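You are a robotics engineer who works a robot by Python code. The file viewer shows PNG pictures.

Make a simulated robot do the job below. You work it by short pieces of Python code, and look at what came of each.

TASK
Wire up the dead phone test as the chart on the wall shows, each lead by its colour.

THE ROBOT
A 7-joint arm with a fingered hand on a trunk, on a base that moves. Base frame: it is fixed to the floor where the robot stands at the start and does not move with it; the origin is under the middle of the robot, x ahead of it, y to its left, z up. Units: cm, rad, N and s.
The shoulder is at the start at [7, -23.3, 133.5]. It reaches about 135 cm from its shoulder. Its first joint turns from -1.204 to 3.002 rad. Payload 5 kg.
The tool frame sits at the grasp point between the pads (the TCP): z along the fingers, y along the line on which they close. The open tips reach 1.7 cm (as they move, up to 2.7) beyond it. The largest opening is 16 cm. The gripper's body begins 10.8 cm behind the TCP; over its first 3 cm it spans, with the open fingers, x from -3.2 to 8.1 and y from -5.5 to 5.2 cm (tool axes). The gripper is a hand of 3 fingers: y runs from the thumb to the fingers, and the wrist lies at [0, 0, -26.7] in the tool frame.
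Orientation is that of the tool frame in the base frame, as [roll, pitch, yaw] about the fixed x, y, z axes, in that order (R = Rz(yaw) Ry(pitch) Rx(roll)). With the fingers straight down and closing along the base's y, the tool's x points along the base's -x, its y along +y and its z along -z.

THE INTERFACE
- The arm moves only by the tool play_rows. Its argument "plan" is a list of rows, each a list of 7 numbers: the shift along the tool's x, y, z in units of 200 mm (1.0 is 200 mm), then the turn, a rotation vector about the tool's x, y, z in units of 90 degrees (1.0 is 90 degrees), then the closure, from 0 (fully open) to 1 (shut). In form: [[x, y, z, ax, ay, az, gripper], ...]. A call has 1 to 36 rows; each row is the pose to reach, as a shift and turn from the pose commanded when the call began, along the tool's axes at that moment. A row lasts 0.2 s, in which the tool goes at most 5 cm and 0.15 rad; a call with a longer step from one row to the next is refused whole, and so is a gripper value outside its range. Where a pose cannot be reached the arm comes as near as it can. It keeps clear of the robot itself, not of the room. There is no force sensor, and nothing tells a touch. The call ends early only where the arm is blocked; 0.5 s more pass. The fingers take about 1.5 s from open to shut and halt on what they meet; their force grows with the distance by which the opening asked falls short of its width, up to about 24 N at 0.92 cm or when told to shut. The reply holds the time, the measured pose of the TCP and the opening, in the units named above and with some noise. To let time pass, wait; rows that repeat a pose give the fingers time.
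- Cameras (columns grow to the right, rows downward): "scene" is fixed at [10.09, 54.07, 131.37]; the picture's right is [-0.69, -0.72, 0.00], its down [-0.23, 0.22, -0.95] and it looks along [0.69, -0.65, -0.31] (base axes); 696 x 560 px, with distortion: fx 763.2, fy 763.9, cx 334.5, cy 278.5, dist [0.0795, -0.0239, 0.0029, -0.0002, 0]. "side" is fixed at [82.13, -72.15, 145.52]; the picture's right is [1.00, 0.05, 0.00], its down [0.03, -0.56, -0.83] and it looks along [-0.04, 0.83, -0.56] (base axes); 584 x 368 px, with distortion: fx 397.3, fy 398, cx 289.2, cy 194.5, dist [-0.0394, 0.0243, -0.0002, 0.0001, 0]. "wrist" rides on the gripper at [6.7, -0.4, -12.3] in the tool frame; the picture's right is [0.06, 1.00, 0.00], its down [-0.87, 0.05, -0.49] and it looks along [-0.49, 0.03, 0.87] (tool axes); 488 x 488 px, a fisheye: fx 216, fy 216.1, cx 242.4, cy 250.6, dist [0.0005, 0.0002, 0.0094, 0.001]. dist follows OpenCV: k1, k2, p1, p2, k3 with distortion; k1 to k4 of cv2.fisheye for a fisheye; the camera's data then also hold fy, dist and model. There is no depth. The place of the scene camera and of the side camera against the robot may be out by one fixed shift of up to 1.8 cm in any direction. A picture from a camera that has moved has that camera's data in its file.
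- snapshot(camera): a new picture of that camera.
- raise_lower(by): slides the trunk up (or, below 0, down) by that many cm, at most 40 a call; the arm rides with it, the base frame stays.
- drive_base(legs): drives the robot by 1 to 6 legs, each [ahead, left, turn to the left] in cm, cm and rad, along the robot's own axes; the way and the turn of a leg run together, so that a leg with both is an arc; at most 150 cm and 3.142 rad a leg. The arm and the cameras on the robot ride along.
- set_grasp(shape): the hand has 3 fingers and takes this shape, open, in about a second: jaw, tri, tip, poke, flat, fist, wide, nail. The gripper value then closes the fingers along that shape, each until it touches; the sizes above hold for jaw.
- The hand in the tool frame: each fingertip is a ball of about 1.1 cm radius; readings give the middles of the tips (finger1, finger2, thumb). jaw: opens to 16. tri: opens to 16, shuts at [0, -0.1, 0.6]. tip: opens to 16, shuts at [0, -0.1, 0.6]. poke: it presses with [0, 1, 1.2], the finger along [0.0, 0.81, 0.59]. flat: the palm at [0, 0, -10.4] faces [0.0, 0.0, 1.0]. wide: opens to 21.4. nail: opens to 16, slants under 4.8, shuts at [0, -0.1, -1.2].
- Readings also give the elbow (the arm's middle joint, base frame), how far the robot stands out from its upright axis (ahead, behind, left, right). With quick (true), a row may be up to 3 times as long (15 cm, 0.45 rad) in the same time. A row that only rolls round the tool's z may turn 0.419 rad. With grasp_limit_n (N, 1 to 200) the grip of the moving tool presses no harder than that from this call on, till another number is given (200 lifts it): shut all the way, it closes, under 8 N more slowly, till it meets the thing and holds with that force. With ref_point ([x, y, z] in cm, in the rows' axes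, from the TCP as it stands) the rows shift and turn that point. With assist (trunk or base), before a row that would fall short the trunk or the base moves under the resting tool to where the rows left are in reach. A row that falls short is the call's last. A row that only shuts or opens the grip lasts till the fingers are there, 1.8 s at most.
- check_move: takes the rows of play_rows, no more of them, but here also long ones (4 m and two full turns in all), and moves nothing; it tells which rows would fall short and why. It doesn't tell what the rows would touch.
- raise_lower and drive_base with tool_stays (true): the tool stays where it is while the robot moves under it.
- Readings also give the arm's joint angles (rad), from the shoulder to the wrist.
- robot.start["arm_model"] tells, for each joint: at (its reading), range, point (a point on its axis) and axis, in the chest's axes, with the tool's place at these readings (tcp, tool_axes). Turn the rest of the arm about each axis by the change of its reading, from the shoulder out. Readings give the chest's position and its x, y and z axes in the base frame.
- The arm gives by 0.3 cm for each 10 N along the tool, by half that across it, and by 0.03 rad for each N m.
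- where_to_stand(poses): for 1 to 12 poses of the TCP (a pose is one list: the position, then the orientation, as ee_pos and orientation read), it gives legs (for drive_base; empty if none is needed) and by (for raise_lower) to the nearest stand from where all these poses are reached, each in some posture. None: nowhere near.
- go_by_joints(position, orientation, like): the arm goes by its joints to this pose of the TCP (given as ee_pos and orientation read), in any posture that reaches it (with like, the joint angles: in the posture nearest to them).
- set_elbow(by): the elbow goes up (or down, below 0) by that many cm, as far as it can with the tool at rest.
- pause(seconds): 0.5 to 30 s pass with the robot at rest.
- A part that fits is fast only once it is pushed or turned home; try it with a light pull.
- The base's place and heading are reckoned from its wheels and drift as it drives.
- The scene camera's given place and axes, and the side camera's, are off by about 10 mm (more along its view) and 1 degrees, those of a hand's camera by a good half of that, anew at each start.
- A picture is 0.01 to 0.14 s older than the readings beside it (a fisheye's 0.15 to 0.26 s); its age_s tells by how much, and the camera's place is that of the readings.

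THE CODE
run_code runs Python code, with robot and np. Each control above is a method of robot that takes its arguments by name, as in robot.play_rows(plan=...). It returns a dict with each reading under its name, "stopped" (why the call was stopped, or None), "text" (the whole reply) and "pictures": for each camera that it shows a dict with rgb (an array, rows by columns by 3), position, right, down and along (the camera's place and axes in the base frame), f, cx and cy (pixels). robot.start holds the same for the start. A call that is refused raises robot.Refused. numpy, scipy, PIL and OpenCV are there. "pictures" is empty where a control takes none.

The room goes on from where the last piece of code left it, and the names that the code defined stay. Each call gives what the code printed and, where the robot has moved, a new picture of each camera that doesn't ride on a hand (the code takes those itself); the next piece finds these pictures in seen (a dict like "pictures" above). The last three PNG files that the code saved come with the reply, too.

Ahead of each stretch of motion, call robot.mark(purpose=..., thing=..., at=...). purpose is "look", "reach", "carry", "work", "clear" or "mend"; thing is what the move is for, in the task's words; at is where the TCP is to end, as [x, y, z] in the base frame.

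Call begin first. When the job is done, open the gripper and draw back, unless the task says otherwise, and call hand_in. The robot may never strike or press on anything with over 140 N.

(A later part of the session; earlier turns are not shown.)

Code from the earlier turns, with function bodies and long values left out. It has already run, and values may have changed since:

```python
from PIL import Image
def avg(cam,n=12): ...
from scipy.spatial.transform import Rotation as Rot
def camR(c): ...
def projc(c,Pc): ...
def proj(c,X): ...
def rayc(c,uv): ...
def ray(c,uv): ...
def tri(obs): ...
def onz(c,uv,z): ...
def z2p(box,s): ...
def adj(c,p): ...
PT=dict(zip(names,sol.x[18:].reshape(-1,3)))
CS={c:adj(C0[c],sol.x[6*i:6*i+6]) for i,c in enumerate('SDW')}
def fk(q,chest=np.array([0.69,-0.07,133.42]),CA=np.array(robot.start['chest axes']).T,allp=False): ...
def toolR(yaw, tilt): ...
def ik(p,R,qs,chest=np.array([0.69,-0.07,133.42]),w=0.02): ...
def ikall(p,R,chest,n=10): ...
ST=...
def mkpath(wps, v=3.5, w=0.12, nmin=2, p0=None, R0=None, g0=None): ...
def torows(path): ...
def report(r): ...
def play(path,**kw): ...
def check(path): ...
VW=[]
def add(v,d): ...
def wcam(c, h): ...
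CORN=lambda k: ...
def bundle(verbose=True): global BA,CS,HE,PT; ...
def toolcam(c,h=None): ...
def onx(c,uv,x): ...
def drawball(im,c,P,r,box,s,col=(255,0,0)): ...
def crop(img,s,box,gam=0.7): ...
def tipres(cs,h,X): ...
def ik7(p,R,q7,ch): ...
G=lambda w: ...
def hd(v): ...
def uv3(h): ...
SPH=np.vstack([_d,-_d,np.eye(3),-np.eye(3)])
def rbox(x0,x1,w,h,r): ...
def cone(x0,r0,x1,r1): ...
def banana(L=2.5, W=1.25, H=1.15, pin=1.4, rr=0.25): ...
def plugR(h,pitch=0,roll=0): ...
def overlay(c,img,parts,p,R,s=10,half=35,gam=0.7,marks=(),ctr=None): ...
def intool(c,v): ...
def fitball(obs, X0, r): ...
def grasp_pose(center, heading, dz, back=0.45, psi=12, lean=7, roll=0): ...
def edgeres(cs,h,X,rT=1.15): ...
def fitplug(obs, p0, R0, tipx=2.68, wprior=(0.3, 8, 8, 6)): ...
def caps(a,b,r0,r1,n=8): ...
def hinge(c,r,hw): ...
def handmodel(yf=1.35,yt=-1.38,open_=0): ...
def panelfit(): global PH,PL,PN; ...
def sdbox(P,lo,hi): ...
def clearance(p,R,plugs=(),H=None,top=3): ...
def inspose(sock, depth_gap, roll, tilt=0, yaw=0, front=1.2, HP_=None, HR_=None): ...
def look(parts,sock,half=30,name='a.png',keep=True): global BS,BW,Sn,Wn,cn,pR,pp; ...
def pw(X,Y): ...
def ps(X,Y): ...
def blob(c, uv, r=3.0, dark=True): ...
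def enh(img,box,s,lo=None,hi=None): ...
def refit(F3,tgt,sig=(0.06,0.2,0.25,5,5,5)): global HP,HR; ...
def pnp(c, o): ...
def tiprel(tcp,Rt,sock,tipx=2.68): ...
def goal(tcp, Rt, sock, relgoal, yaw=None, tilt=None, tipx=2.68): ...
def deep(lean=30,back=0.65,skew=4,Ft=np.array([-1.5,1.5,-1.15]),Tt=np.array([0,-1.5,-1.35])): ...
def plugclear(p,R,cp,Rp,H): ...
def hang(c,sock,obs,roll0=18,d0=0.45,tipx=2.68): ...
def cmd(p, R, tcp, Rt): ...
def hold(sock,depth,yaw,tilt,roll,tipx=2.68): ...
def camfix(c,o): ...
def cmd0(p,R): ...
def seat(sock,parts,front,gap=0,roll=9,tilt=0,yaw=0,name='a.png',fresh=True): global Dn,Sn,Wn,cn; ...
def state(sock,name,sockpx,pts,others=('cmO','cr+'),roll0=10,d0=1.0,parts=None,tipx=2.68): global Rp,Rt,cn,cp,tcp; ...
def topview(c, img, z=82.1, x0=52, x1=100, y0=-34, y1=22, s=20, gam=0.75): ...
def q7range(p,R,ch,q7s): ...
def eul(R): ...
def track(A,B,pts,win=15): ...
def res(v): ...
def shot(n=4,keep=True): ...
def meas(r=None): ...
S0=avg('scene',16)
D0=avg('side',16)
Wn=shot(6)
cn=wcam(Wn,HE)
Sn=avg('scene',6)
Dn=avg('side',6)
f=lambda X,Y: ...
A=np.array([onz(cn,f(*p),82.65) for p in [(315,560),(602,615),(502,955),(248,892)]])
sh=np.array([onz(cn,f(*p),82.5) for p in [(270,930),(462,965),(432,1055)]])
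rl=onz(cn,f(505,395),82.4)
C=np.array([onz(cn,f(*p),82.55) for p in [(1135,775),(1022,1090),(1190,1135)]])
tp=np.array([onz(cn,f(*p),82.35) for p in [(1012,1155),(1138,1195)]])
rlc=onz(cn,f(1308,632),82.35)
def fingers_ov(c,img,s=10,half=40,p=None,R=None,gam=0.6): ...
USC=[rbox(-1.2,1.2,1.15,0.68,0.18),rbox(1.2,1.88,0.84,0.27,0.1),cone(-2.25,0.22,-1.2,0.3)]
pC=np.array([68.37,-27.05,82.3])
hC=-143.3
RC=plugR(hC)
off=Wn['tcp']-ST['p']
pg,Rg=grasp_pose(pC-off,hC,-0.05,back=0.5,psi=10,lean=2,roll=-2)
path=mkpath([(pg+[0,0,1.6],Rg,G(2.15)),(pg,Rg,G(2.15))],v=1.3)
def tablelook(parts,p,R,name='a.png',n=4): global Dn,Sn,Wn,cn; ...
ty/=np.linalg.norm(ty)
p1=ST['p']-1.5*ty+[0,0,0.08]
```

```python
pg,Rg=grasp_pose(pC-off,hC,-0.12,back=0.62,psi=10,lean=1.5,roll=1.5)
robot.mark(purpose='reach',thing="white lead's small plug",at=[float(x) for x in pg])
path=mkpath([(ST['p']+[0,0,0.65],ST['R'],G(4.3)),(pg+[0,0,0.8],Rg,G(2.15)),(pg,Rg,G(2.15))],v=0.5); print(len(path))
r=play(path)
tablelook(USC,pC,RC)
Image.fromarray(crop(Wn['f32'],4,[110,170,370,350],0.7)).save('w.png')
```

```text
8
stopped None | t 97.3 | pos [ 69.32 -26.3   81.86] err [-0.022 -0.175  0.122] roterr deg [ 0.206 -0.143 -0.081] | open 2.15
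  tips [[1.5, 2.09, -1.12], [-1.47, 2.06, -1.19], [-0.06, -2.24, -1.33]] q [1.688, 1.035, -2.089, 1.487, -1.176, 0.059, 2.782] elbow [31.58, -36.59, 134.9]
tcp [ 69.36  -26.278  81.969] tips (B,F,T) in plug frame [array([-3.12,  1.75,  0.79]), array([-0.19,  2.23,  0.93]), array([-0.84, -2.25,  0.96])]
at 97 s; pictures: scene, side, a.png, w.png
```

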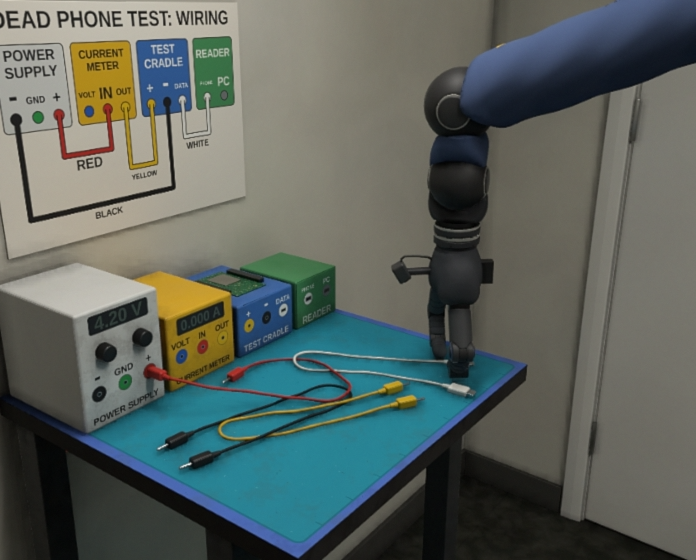

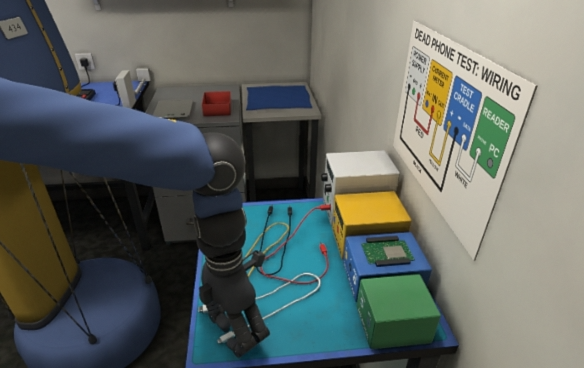

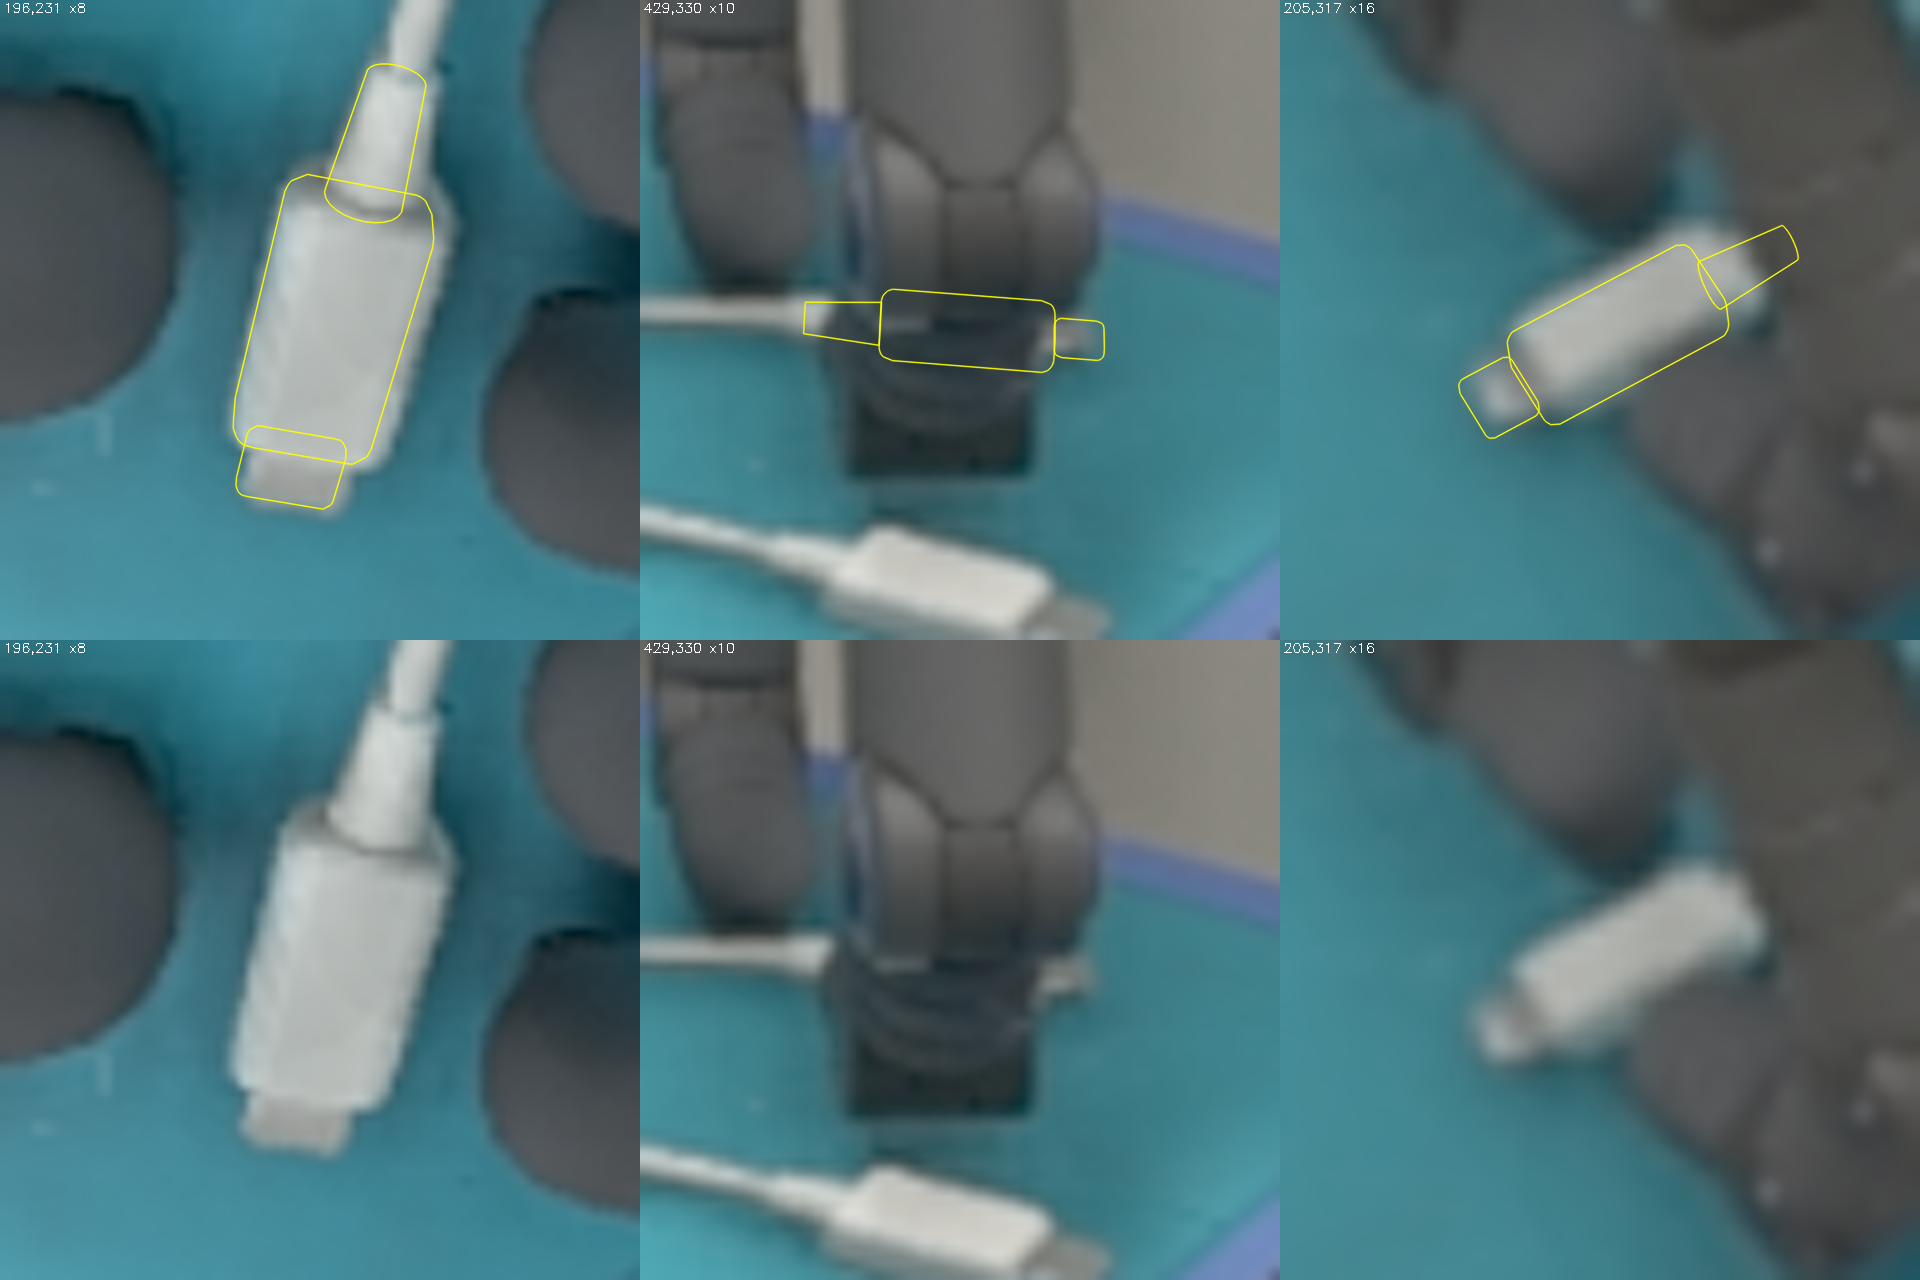

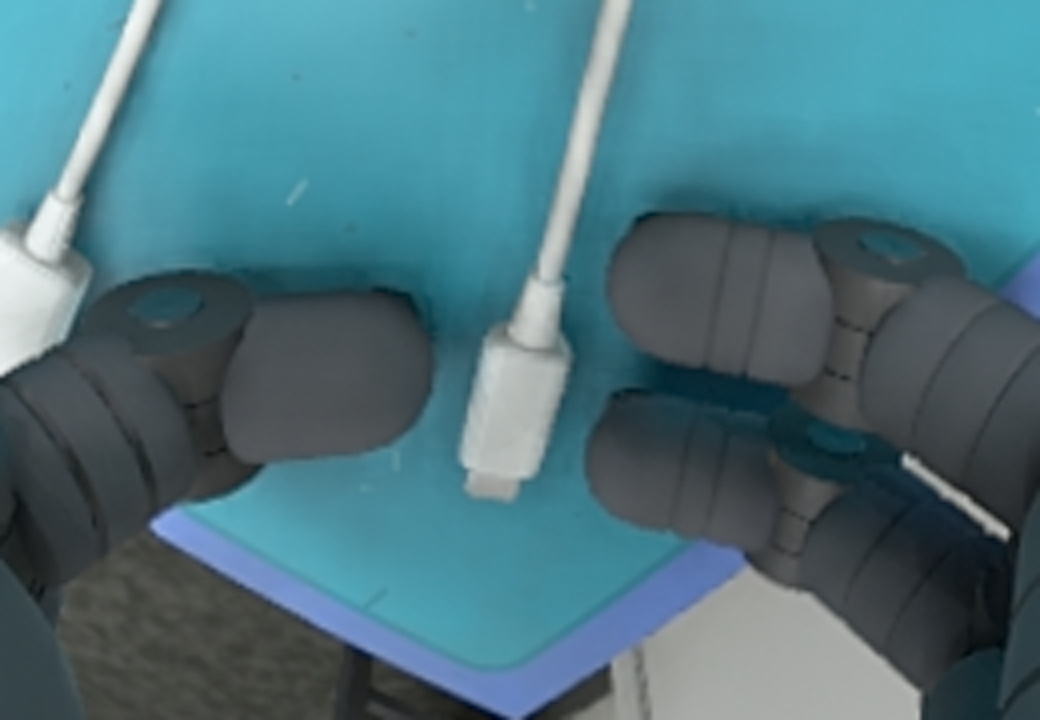

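```python
p1=ST['p']+[0,0,-0.17]
robot.mark(purpose='reach',thing="white lead's small plug",at=[float(x) for x in p1])
r=play([(p1,ST['R'],ST['g']),(p1,ST['R'],1.0)],grasp_limit_n=8)
tablelook(USC,pC,RC)
```

```text
stopped None | t 98.2 | pos [ 69.38 -26.19  81.96] err [ 0.038 -0.065  0.392] roterr deg [ 0.289 -0.222 -0.196] | open 0.84
  tips [[1.54, 1.39, -1.25], [-1.47, 1.3, -1.14], [-0.05, -1.7, -1.31]] q [1.686, 1.035, -2.087, 1.484, -1.175, 0.059, 2.78] elbow [31.58, -36.59, 134.9]
tcp [ 69.425 -26.283  81.967] tips (B,F,T) in plug frame [array([-3.09,  1.09,  0.91]), array([-0.1 ,  1.52,  0.87]), array([-0.99, -1.68,  0.94])]
at 98 s; pictures: scene, side, a.png
```

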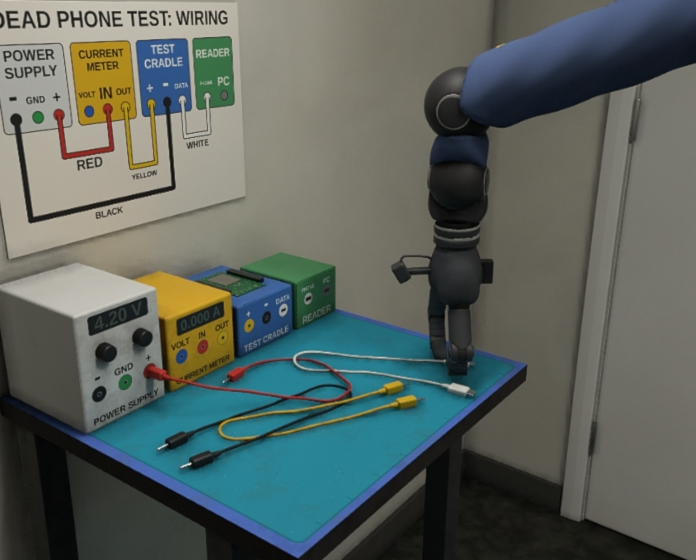

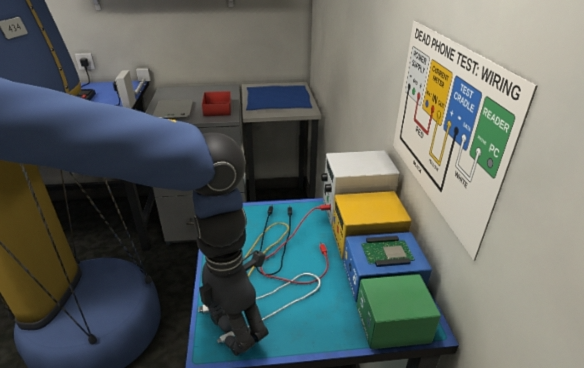

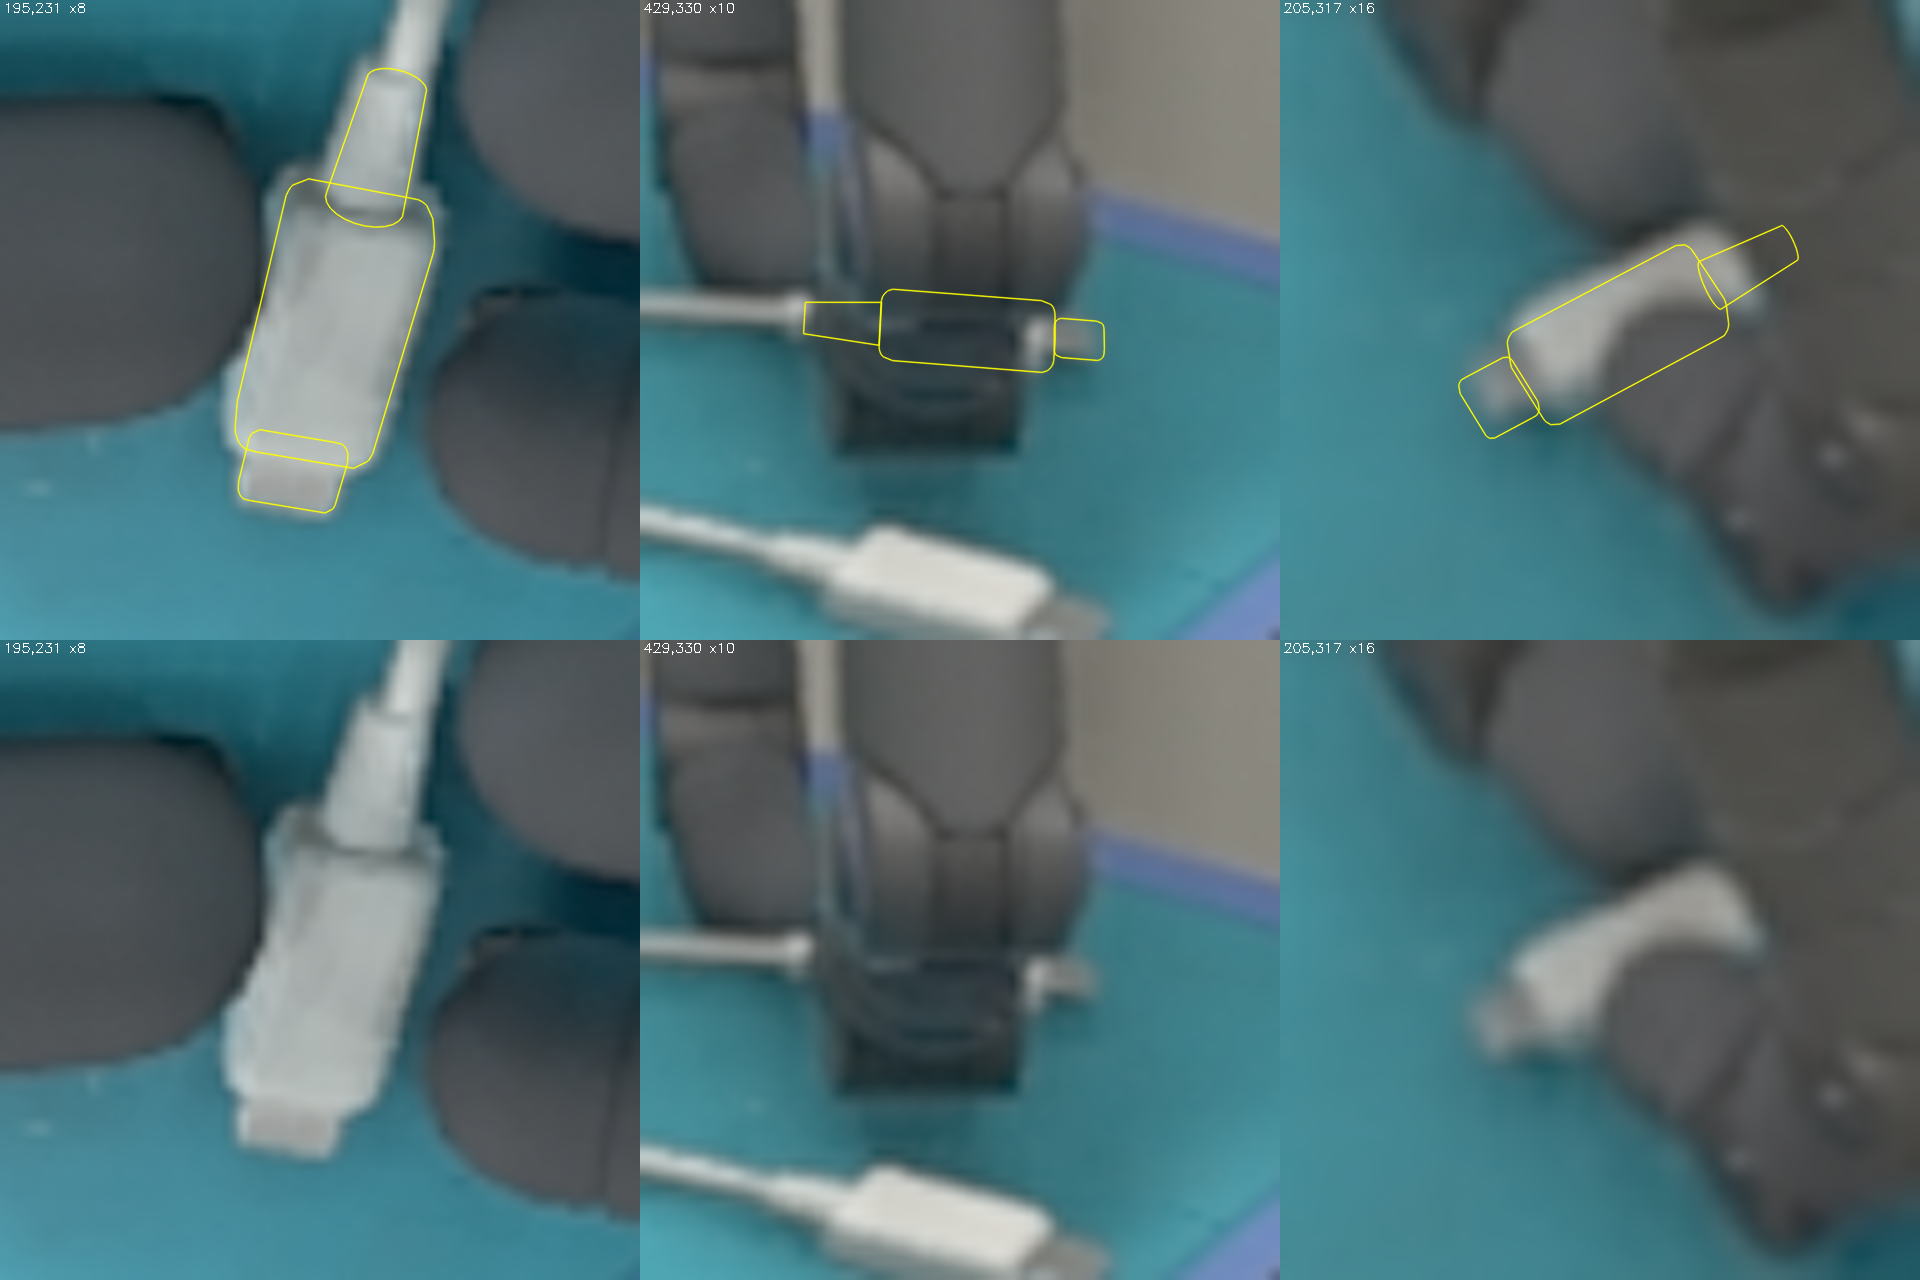

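```python
tablelook(USC,pC,RC); s=robot.snapshot(camera='wrist'); print(s['text']); print(s['pictures']['wrist'].get('age_s'))
```

```text
tcp [ 69.425 -26.283  81.967] tips (B,F,T) in plug frame [array([-3.09,  1.09,  0.91]), array([-0.1 ,  1.52,  0.87]), array([-0.99, -1.68,  0.94])]
taken
0.189
at 98 s; pictures: a.png
```

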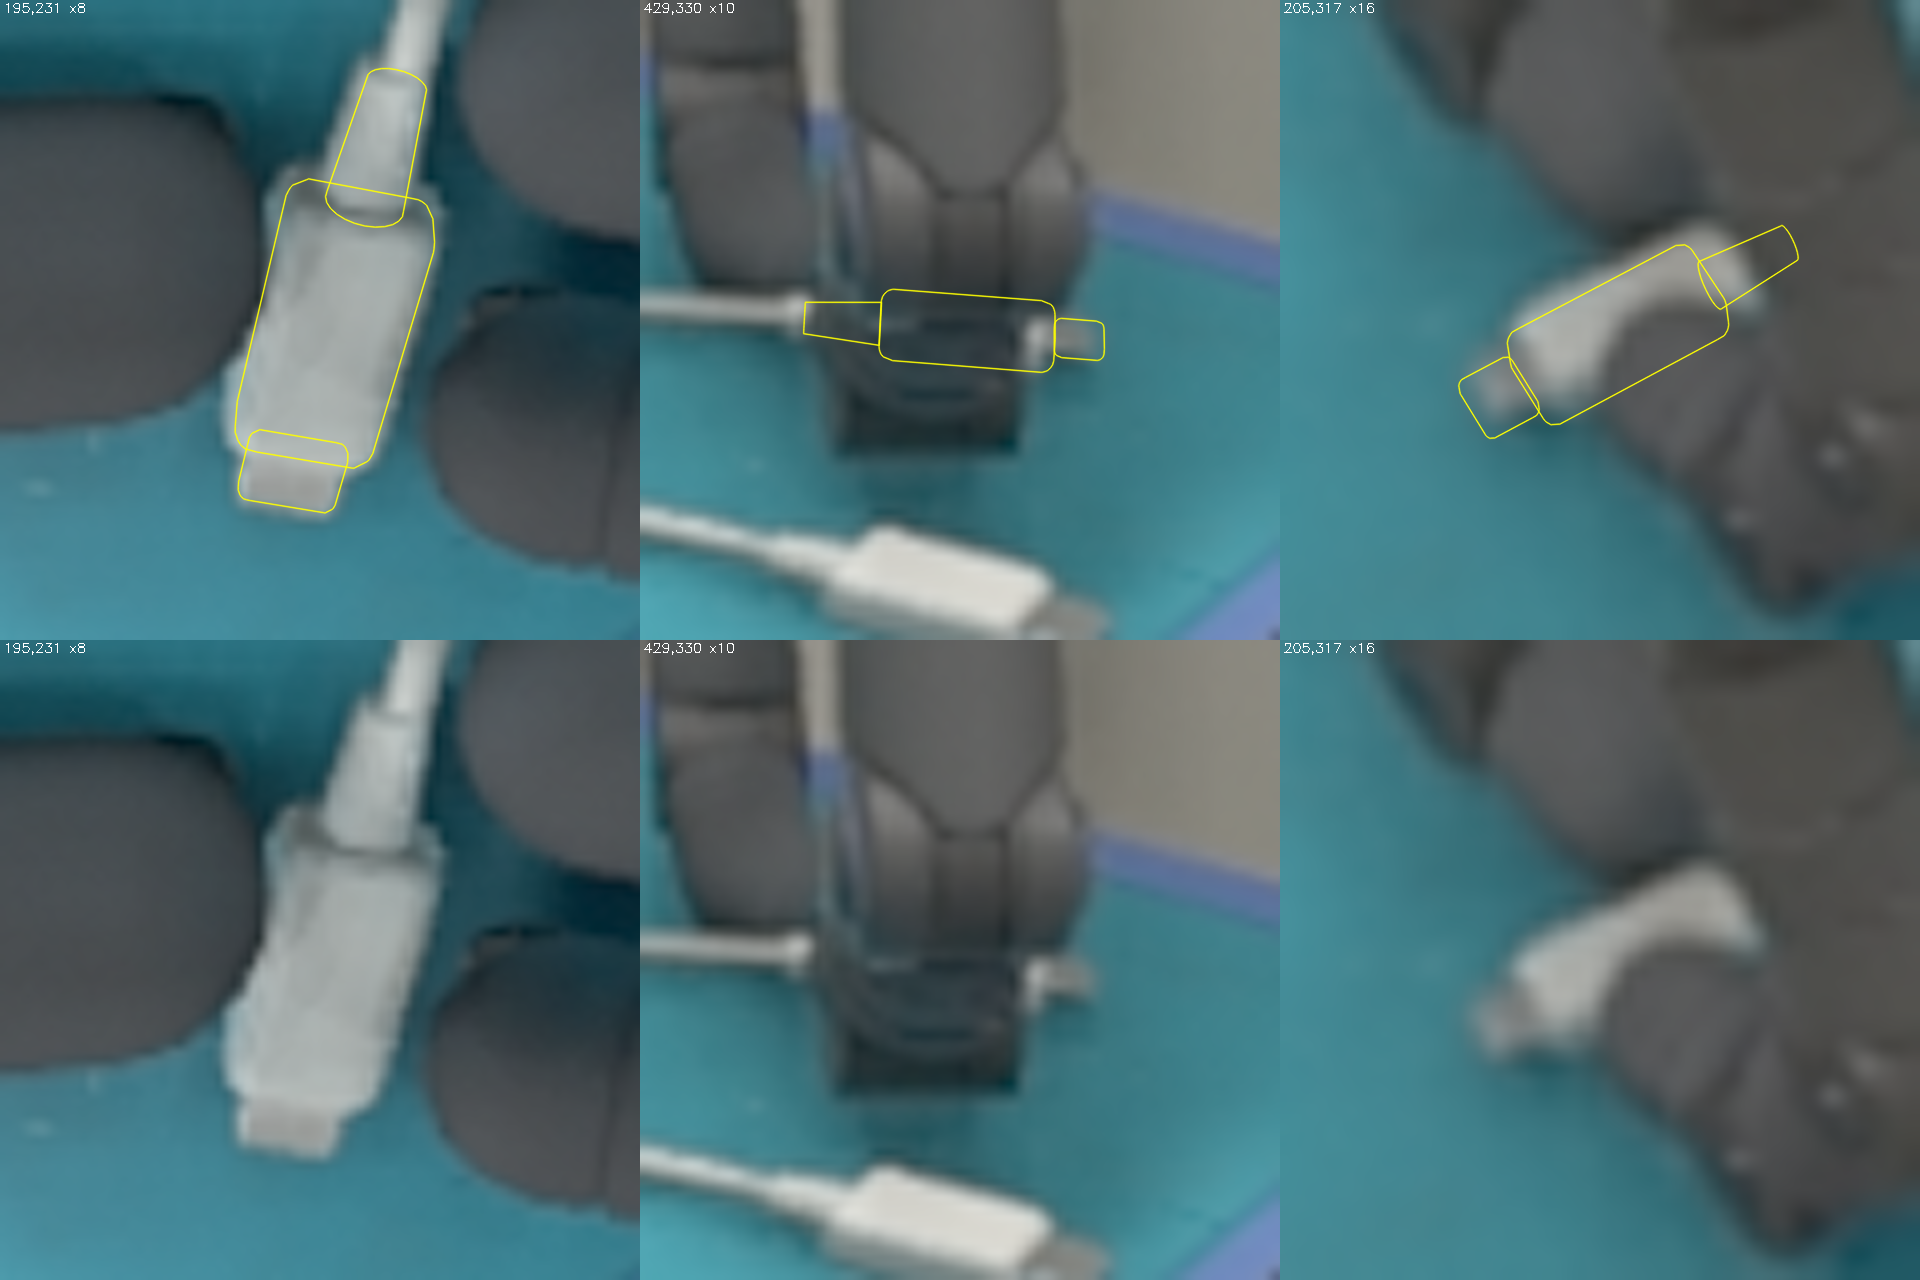

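```python
W_before=Wn
tcp0,Rt0=Wn['tcp'].copy(),Wn['Rt'].copy()
HP=Rt0.T@(pC-tcp0); HR=Rt0.T@RC
p1=ST['p']+[0,0,3.2]
robot.mark(purpose='carry',thing="white lead's small plug",at=[float(x) for x in p1])
r=play([(ST['p']+[0,0,z],ST['R'],1.0) for z in (0.5,1.3,2.3,3.2)])
Wn=shot(4); pp=Wn['tcp']+Wn['Rt']@HP; pR=Wn['Rt']@HR
tablelook(USC,pp,pR)
```

```text
stopped None | t 99.5 | pos [ 69.44 -26.19  84.85] err [ 0.098 -0.065  0.082] roterr deg [ 0.164 -0.104 -0.139] | open 0.03
  tips [[1.43, 0.58, -1.21], [-1.48, 0.9, -1.28], [0.04, -1.15, -1.23]] q [1.702, 1.047, -2.058, 1.499, -1.216, 0.056, 2.779] elbow [31.22, -36.84, 136.74]
tcp [ 69.447 -26.186  84.935] tips (B,F,T) in plug frame [array([-2.84,  0.31,  0.85]), array([-0.03,  1.13,  1.  ]), array([-1.17, -1.15,  0.87])]
at 99 s; pictures: scene, side, a.png
```

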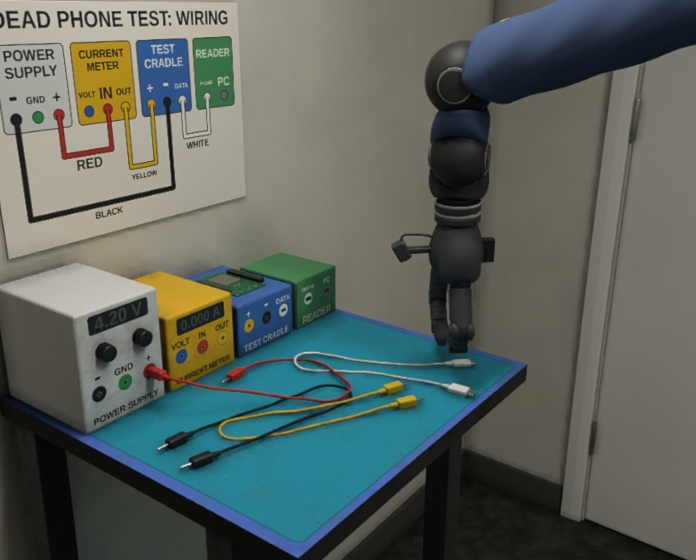

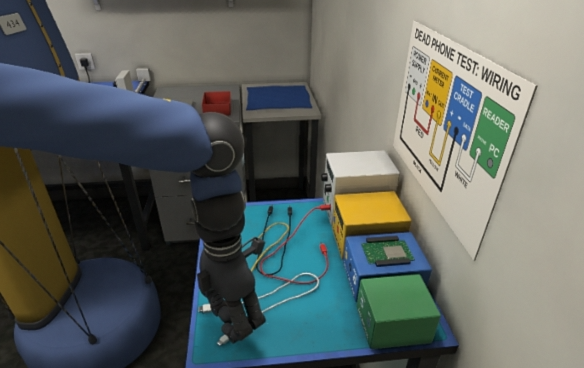

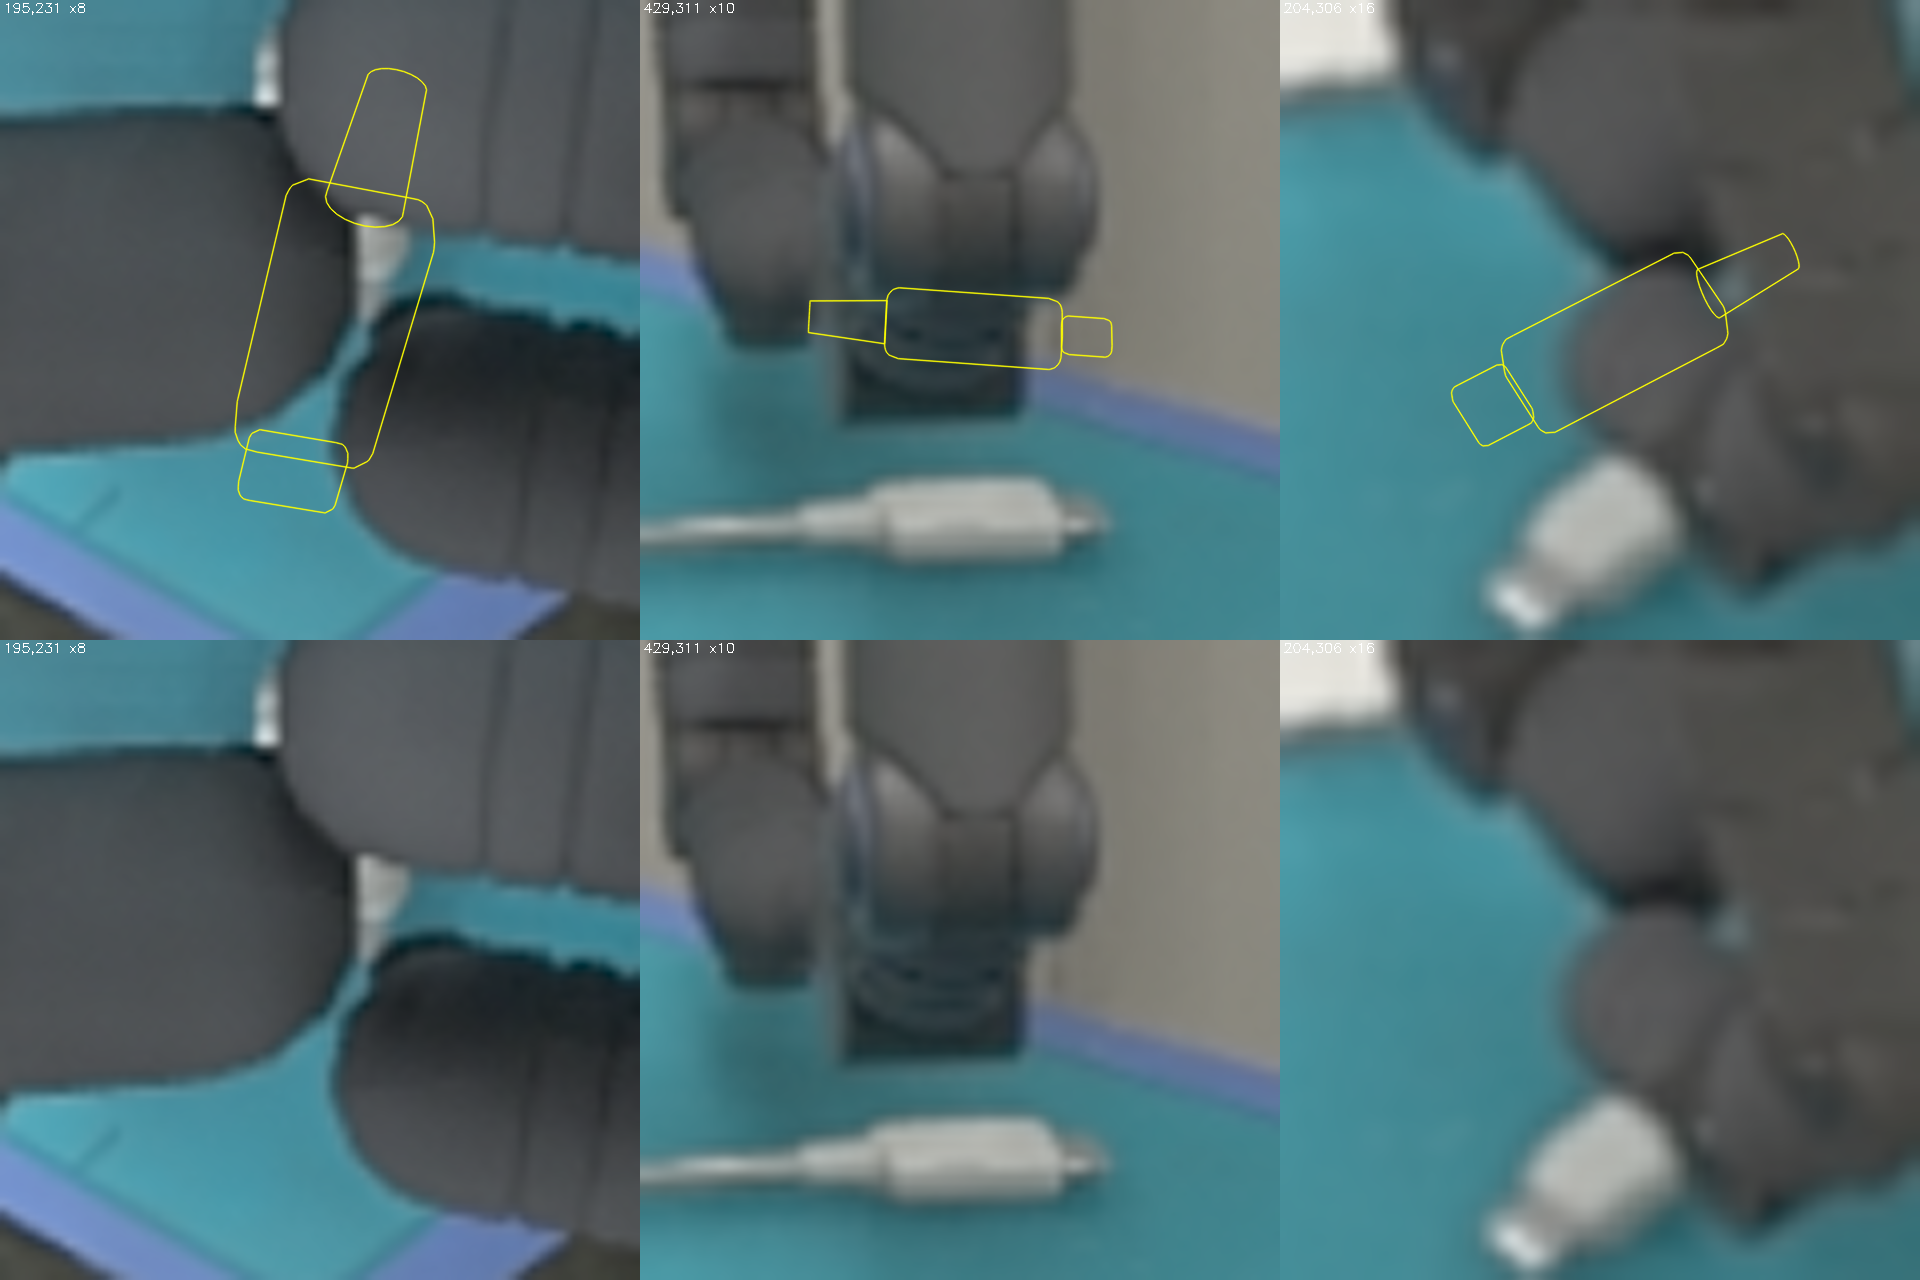

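```python
for i,c in enumerate(VW[-8:]): print(len(VW)-8+i,c['tcp'].round(2),c['tips'].tolist())
c=VW[-6]
Image.fromarray(enh(c['f32'],[185,215,305,310],14,0,130)).save('w.png')
c2=VW[-7]
Image.fromarray(enh(c2['f32'],[150,215,330,310],10,0,130)).save('b.png')
u=proj(CS['S'],[82.5,5.3,93.5])[0].astype(int); v=proj(CS['D'],[82.5,5.3,93.5])[0].astype(int)
Image.fromarray(np.hstack([enh(S0['f32'],[u[0]-45,u[1]-40,u[0]+45,u[1]+30],12,0,120),enh(D0['f32'],[v[0]-18,v[1]-20,v[0]+18,v[1]+15],24,0,120)])).save('a.png')
```

```text
31 [ 68.05 -23.99  87.4 ] [[1.44, 2.39, -1.16], [-1.55, 2.38, -1.2], [-0.05, -2.46, -1.25]]
32 [ 69.28 -26.34  82.15] [[1.5, 2.15, -1.16], [-1.57, 2.12, -1.15], [-0.01, -2.19, -1.47]]
33 [ 68.04 -25.15  82.08] [[1.48, 3.26, -1.14], [-1.5, 3.24, -1.22], [-0.07, -3.83, -1.3]]
34 [ 69.36 -26.28  81.97] [[1.5, 2.09, -1.12], [-1.47, 2.06, -1.19], [-0.06, -2.24, -1.33]]
35 [ 69.43 -26.28  81.97] [[1.54, 1.39, -1.25], [-1.47, 1.3, -1.14], [-0.05, -1.7, -1.31]]
36 [ 69.43 -26.28  81.97] [[1.54, 1.39, -1.25], [-1.47, 1.3, -1.14], [-0.05, -1.7, -1.31]]
37 [ 69.45 -26.19  84.93] [[1.43, 0.58, -1.21], [-1.48, 0.9, -1.28], [0.04, -1.15, -1.23]]
38 [ 69.45 -26.19  84.93] [[1.43, 0.58, -1.21], [-1.48, 0.9, -1.28], [0.04, -1.15, -1.23]]
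at 99 s; pictures: w.png, b.png, a.png
```

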